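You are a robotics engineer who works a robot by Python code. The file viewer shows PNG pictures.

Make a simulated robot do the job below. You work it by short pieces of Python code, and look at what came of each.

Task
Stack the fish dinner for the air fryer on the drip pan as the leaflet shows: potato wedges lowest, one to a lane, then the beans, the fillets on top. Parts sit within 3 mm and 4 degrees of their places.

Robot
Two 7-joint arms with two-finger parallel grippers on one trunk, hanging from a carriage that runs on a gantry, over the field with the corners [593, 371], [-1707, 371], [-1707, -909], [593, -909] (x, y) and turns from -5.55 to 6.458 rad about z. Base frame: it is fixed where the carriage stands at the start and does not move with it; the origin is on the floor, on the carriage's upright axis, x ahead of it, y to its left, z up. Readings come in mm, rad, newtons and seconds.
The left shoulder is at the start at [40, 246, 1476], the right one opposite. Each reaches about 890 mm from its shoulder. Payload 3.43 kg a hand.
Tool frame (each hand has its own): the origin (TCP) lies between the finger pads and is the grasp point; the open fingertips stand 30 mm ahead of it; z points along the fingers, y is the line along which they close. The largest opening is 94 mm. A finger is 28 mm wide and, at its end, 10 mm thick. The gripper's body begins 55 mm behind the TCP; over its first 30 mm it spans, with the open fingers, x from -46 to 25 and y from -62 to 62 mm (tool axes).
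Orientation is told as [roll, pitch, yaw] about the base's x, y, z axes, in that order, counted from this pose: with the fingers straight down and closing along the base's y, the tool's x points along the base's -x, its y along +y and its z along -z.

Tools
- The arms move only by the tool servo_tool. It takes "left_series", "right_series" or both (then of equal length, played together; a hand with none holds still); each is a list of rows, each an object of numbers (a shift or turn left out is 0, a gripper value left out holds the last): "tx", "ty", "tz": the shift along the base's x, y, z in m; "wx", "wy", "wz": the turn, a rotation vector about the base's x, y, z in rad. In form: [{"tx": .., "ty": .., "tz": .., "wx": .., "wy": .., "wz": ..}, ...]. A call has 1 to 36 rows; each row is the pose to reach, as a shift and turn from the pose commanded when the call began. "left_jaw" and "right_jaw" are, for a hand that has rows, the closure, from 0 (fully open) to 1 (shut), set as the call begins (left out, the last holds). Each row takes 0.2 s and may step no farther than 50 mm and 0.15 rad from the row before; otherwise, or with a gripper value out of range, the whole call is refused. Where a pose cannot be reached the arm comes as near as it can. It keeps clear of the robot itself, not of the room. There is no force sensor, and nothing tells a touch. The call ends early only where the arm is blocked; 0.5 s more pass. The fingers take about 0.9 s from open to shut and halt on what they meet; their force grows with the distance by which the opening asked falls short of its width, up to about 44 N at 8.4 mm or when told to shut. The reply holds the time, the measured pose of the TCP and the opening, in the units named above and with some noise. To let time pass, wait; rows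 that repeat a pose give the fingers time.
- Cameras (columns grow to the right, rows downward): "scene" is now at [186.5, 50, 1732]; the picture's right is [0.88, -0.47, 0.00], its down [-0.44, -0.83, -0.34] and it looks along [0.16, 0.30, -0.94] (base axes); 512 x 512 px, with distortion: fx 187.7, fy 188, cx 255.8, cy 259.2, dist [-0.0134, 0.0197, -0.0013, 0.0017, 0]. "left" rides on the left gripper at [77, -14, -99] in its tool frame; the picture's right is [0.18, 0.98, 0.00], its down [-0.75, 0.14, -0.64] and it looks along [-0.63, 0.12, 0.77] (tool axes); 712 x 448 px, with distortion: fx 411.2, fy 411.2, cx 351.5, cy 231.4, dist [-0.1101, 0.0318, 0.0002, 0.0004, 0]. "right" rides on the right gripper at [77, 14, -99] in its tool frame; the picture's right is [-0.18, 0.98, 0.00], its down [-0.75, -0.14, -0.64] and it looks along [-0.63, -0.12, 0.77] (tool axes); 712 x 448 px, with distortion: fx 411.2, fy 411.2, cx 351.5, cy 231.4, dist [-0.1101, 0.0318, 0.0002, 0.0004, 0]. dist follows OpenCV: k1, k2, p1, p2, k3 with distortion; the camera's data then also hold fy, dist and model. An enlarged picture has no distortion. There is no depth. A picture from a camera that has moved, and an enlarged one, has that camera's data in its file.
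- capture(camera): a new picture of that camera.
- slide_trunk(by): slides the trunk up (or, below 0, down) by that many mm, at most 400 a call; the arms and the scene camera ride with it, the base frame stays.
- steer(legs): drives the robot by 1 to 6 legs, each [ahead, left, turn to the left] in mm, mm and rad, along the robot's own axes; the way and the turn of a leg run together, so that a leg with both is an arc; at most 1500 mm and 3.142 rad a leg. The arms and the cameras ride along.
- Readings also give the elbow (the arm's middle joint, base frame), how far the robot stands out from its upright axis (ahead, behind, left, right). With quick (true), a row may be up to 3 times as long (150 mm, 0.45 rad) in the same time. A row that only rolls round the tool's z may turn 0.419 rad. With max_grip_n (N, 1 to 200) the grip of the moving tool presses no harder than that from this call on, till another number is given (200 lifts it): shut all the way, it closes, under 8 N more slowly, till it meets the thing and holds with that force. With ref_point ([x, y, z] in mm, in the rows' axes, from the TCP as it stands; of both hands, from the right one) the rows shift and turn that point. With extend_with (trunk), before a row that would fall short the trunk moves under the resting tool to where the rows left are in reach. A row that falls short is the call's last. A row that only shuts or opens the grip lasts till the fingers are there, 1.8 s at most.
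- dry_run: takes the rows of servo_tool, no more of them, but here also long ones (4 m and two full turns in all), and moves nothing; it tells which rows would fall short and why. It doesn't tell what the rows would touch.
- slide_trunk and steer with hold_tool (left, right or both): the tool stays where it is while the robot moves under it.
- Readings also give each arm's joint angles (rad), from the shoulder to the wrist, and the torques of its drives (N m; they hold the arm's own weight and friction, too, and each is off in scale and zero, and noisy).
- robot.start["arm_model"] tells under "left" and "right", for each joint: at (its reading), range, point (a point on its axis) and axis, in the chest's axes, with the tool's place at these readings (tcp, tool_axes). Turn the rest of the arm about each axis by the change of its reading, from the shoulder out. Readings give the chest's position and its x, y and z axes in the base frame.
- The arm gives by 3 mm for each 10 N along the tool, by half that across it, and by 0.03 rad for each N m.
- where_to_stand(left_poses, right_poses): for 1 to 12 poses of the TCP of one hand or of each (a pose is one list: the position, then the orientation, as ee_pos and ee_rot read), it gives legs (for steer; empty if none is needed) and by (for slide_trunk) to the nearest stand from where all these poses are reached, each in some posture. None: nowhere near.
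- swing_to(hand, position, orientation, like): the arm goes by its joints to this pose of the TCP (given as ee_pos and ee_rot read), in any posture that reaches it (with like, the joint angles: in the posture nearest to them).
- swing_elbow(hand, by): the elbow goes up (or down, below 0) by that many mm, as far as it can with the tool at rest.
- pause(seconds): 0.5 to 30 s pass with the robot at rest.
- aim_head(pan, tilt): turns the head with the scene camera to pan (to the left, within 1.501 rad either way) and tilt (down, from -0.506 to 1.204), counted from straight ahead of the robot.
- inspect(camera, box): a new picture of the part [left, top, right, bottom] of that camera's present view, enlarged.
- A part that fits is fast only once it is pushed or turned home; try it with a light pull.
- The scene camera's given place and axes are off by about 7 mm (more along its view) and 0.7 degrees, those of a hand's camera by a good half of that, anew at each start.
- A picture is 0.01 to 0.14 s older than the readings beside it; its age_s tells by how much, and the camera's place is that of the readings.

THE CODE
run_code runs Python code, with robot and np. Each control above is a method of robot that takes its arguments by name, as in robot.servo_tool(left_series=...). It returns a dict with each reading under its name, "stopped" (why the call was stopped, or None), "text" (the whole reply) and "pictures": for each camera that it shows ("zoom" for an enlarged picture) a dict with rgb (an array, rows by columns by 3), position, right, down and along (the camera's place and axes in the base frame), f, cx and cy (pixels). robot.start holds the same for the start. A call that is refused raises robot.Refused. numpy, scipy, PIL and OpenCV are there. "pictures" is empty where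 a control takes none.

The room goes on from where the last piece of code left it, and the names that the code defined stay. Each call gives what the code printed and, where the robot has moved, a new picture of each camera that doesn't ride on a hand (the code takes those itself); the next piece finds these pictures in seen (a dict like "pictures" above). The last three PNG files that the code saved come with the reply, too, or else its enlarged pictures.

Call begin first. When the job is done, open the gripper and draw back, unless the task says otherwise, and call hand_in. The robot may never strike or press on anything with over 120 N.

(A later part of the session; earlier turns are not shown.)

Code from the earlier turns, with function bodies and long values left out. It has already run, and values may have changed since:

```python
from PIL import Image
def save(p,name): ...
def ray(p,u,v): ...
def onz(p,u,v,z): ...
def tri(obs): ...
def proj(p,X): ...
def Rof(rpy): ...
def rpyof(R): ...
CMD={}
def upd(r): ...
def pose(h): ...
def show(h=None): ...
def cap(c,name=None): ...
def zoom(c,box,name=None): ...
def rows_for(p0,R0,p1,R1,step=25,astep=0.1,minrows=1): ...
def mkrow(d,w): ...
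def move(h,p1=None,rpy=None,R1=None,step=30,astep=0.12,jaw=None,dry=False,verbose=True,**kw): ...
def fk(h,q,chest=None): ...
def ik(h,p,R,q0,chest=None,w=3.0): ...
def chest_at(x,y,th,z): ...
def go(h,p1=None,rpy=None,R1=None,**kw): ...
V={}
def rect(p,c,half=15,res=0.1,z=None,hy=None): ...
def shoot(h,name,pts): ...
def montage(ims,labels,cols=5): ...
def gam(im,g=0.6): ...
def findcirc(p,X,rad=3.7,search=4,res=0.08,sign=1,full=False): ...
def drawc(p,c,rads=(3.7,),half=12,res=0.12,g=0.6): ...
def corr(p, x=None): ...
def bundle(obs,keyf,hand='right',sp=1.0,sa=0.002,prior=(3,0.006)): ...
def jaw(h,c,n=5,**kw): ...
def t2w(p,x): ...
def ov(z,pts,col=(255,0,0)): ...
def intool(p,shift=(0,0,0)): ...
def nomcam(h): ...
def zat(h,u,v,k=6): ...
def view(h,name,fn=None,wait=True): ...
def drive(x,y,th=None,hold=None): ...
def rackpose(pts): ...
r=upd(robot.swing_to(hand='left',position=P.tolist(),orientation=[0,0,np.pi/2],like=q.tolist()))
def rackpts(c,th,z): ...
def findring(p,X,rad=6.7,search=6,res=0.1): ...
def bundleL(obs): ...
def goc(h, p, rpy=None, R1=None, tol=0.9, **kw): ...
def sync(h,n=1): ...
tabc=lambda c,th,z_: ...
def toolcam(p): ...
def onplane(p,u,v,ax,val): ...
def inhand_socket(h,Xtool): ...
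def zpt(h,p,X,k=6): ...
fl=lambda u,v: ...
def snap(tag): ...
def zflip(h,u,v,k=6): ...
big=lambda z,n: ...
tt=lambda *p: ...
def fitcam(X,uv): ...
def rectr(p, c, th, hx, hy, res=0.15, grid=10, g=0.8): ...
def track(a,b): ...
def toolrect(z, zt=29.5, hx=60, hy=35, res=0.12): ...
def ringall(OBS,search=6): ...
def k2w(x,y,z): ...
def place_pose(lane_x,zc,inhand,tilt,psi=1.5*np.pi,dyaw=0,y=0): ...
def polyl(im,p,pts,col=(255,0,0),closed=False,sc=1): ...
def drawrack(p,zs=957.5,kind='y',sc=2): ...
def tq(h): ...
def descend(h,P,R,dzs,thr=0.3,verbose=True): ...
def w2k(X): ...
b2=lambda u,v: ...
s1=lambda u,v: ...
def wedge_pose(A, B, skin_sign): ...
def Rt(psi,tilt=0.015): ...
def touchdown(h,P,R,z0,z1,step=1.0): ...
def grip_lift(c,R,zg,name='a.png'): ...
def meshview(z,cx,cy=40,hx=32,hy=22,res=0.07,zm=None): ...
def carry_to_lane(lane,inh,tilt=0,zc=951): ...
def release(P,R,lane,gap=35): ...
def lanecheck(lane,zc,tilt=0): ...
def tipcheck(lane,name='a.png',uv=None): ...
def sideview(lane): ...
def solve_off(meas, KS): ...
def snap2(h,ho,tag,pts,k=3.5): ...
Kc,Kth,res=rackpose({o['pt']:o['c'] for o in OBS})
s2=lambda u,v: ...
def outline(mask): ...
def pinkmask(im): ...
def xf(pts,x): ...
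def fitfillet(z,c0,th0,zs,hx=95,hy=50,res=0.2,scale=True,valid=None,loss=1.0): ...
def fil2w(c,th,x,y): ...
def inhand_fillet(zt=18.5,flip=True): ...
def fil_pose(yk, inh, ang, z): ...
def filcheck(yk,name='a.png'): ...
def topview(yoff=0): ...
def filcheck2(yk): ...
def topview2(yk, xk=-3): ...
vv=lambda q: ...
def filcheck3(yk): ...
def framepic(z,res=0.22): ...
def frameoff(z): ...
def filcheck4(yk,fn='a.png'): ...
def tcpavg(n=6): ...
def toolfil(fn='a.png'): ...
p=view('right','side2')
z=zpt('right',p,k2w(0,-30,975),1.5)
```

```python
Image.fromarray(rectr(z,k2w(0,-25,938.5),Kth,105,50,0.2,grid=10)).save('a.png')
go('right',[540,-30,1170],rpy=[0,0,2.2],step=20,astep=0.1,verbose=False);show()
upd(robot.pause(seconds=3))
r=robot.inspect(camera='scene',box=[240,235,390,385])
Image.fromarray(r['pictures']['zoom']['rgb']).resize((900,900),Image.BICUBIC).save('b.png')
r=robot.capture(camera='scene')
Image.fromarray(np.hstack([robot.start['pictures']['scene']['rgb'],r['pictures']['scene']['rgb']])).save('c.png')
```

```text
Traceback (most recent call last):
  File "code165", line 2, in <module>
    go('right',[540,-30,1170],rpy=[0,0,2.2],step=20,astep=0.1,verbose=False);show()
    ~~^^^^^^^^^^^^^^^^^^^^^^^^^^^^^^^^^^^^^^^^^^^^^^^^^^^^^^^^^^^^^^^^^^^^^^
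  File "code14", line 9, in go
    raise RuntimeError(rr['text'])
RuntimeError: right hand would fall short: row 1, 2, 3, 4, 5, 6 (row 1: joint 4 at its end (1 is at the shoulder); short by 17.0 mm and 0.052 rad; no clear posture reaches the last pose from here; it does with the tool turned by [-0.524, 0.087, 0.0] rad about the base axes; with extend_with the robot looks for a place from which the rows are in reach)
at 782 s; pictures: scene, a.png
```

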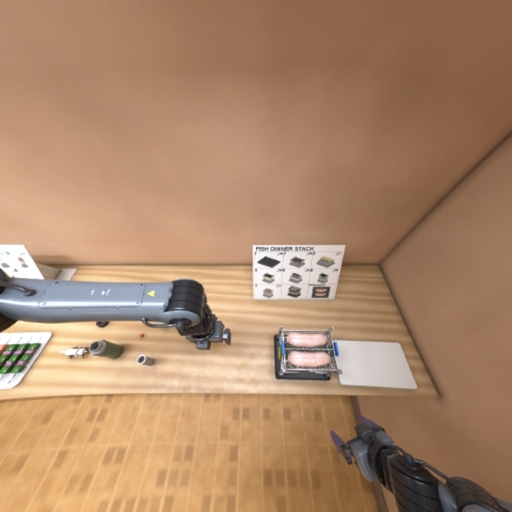

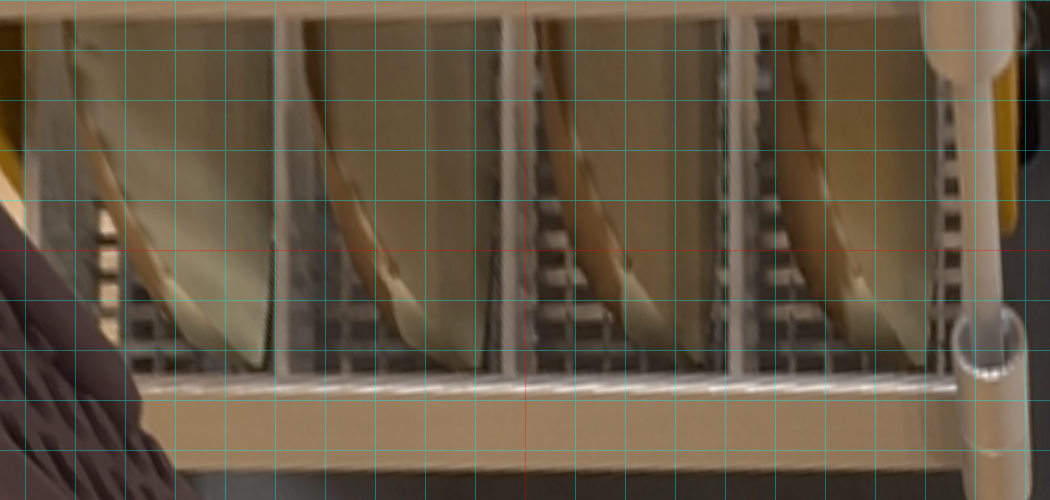

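```python
upd(robot.slide_trunk(by=50));CMD.clear()
upd(robot.pause(seconds=3));show()
r=robot.inspect(camera='scene',box=[240,235,390,385])
Image.fromarray(r['pictures']['zoom']['rgb']).resize((900,900),Image.BICUBIC).save('b.png')
r=robot.capture(camera='scene')
Image.fromarray(np.hstack([robot.start['pictures']['scene']['rgb'],r['pictures']['scene']['rgb']])).save('c.png')
```

```text
left [50.1, 200.8, 1191.3] [0.005, 0.002, -1.58] gap 93.7 elbow [-211.5, 165.1, 1570.2] q [1.693, 0.592, -2.033, 2.119, -1.176, -0.112, -0.103]
right [469.2, -31.3, 1093.0] [0.001, -0.246, 1.902] gap 93.9 elbow [780.1, -96.6, 1484.6] q [0.696, 1.443, -2.135, 2.51, 0.176, -0.965, 1.166]
t 785.8 stopped None base [199.4, -168.0, 1.572] chest z 1547.2
at 786 s; pictures: scene, b.png, c.png
```

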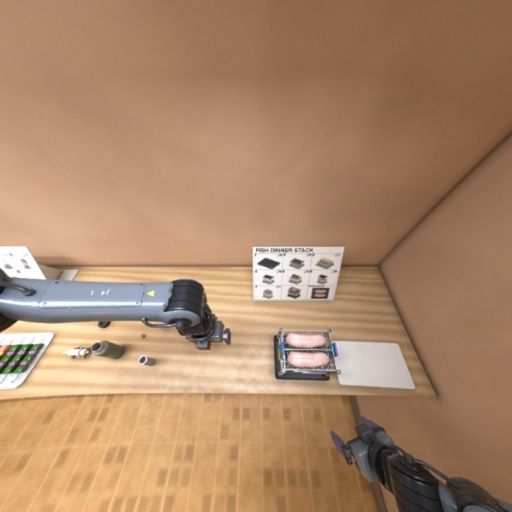

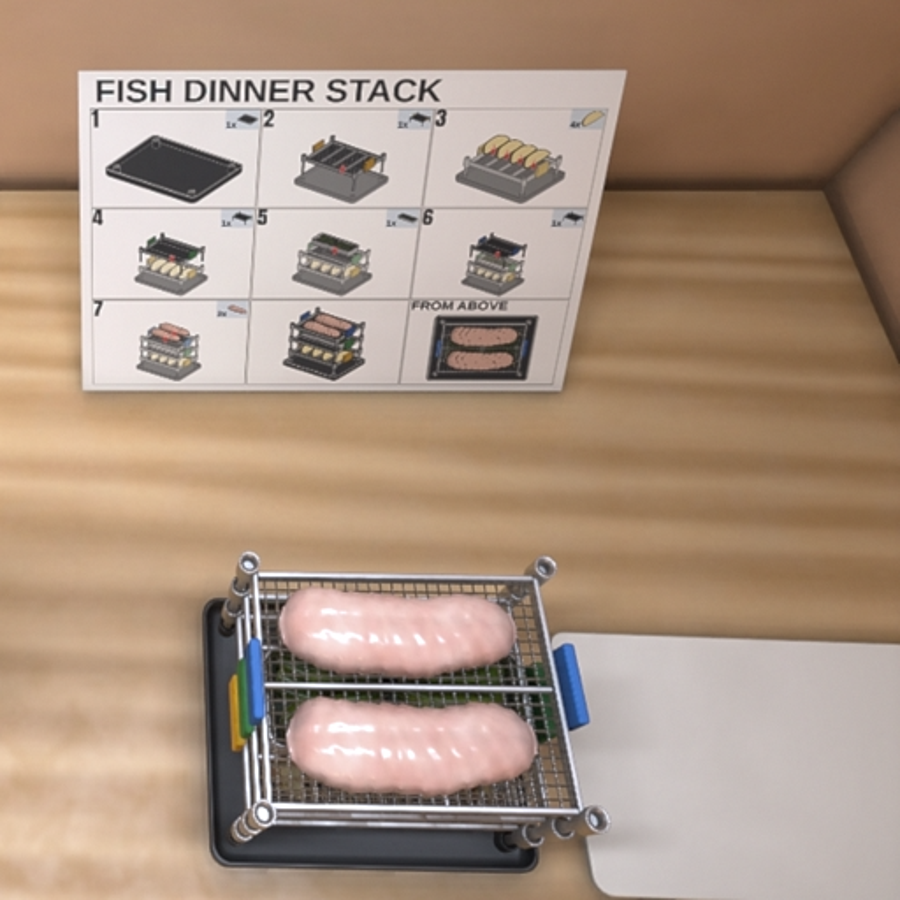

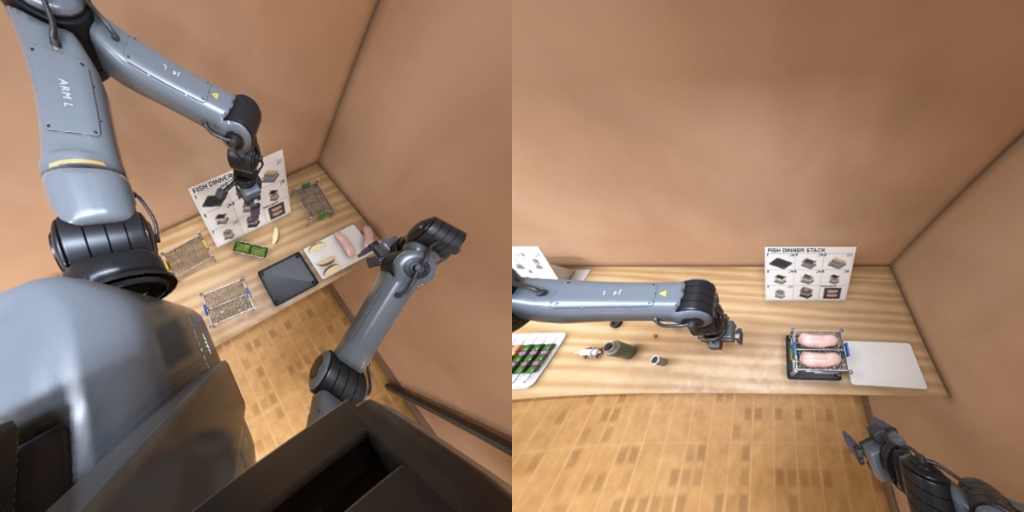

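Request:
hand_in()

```text
Handed in.
```

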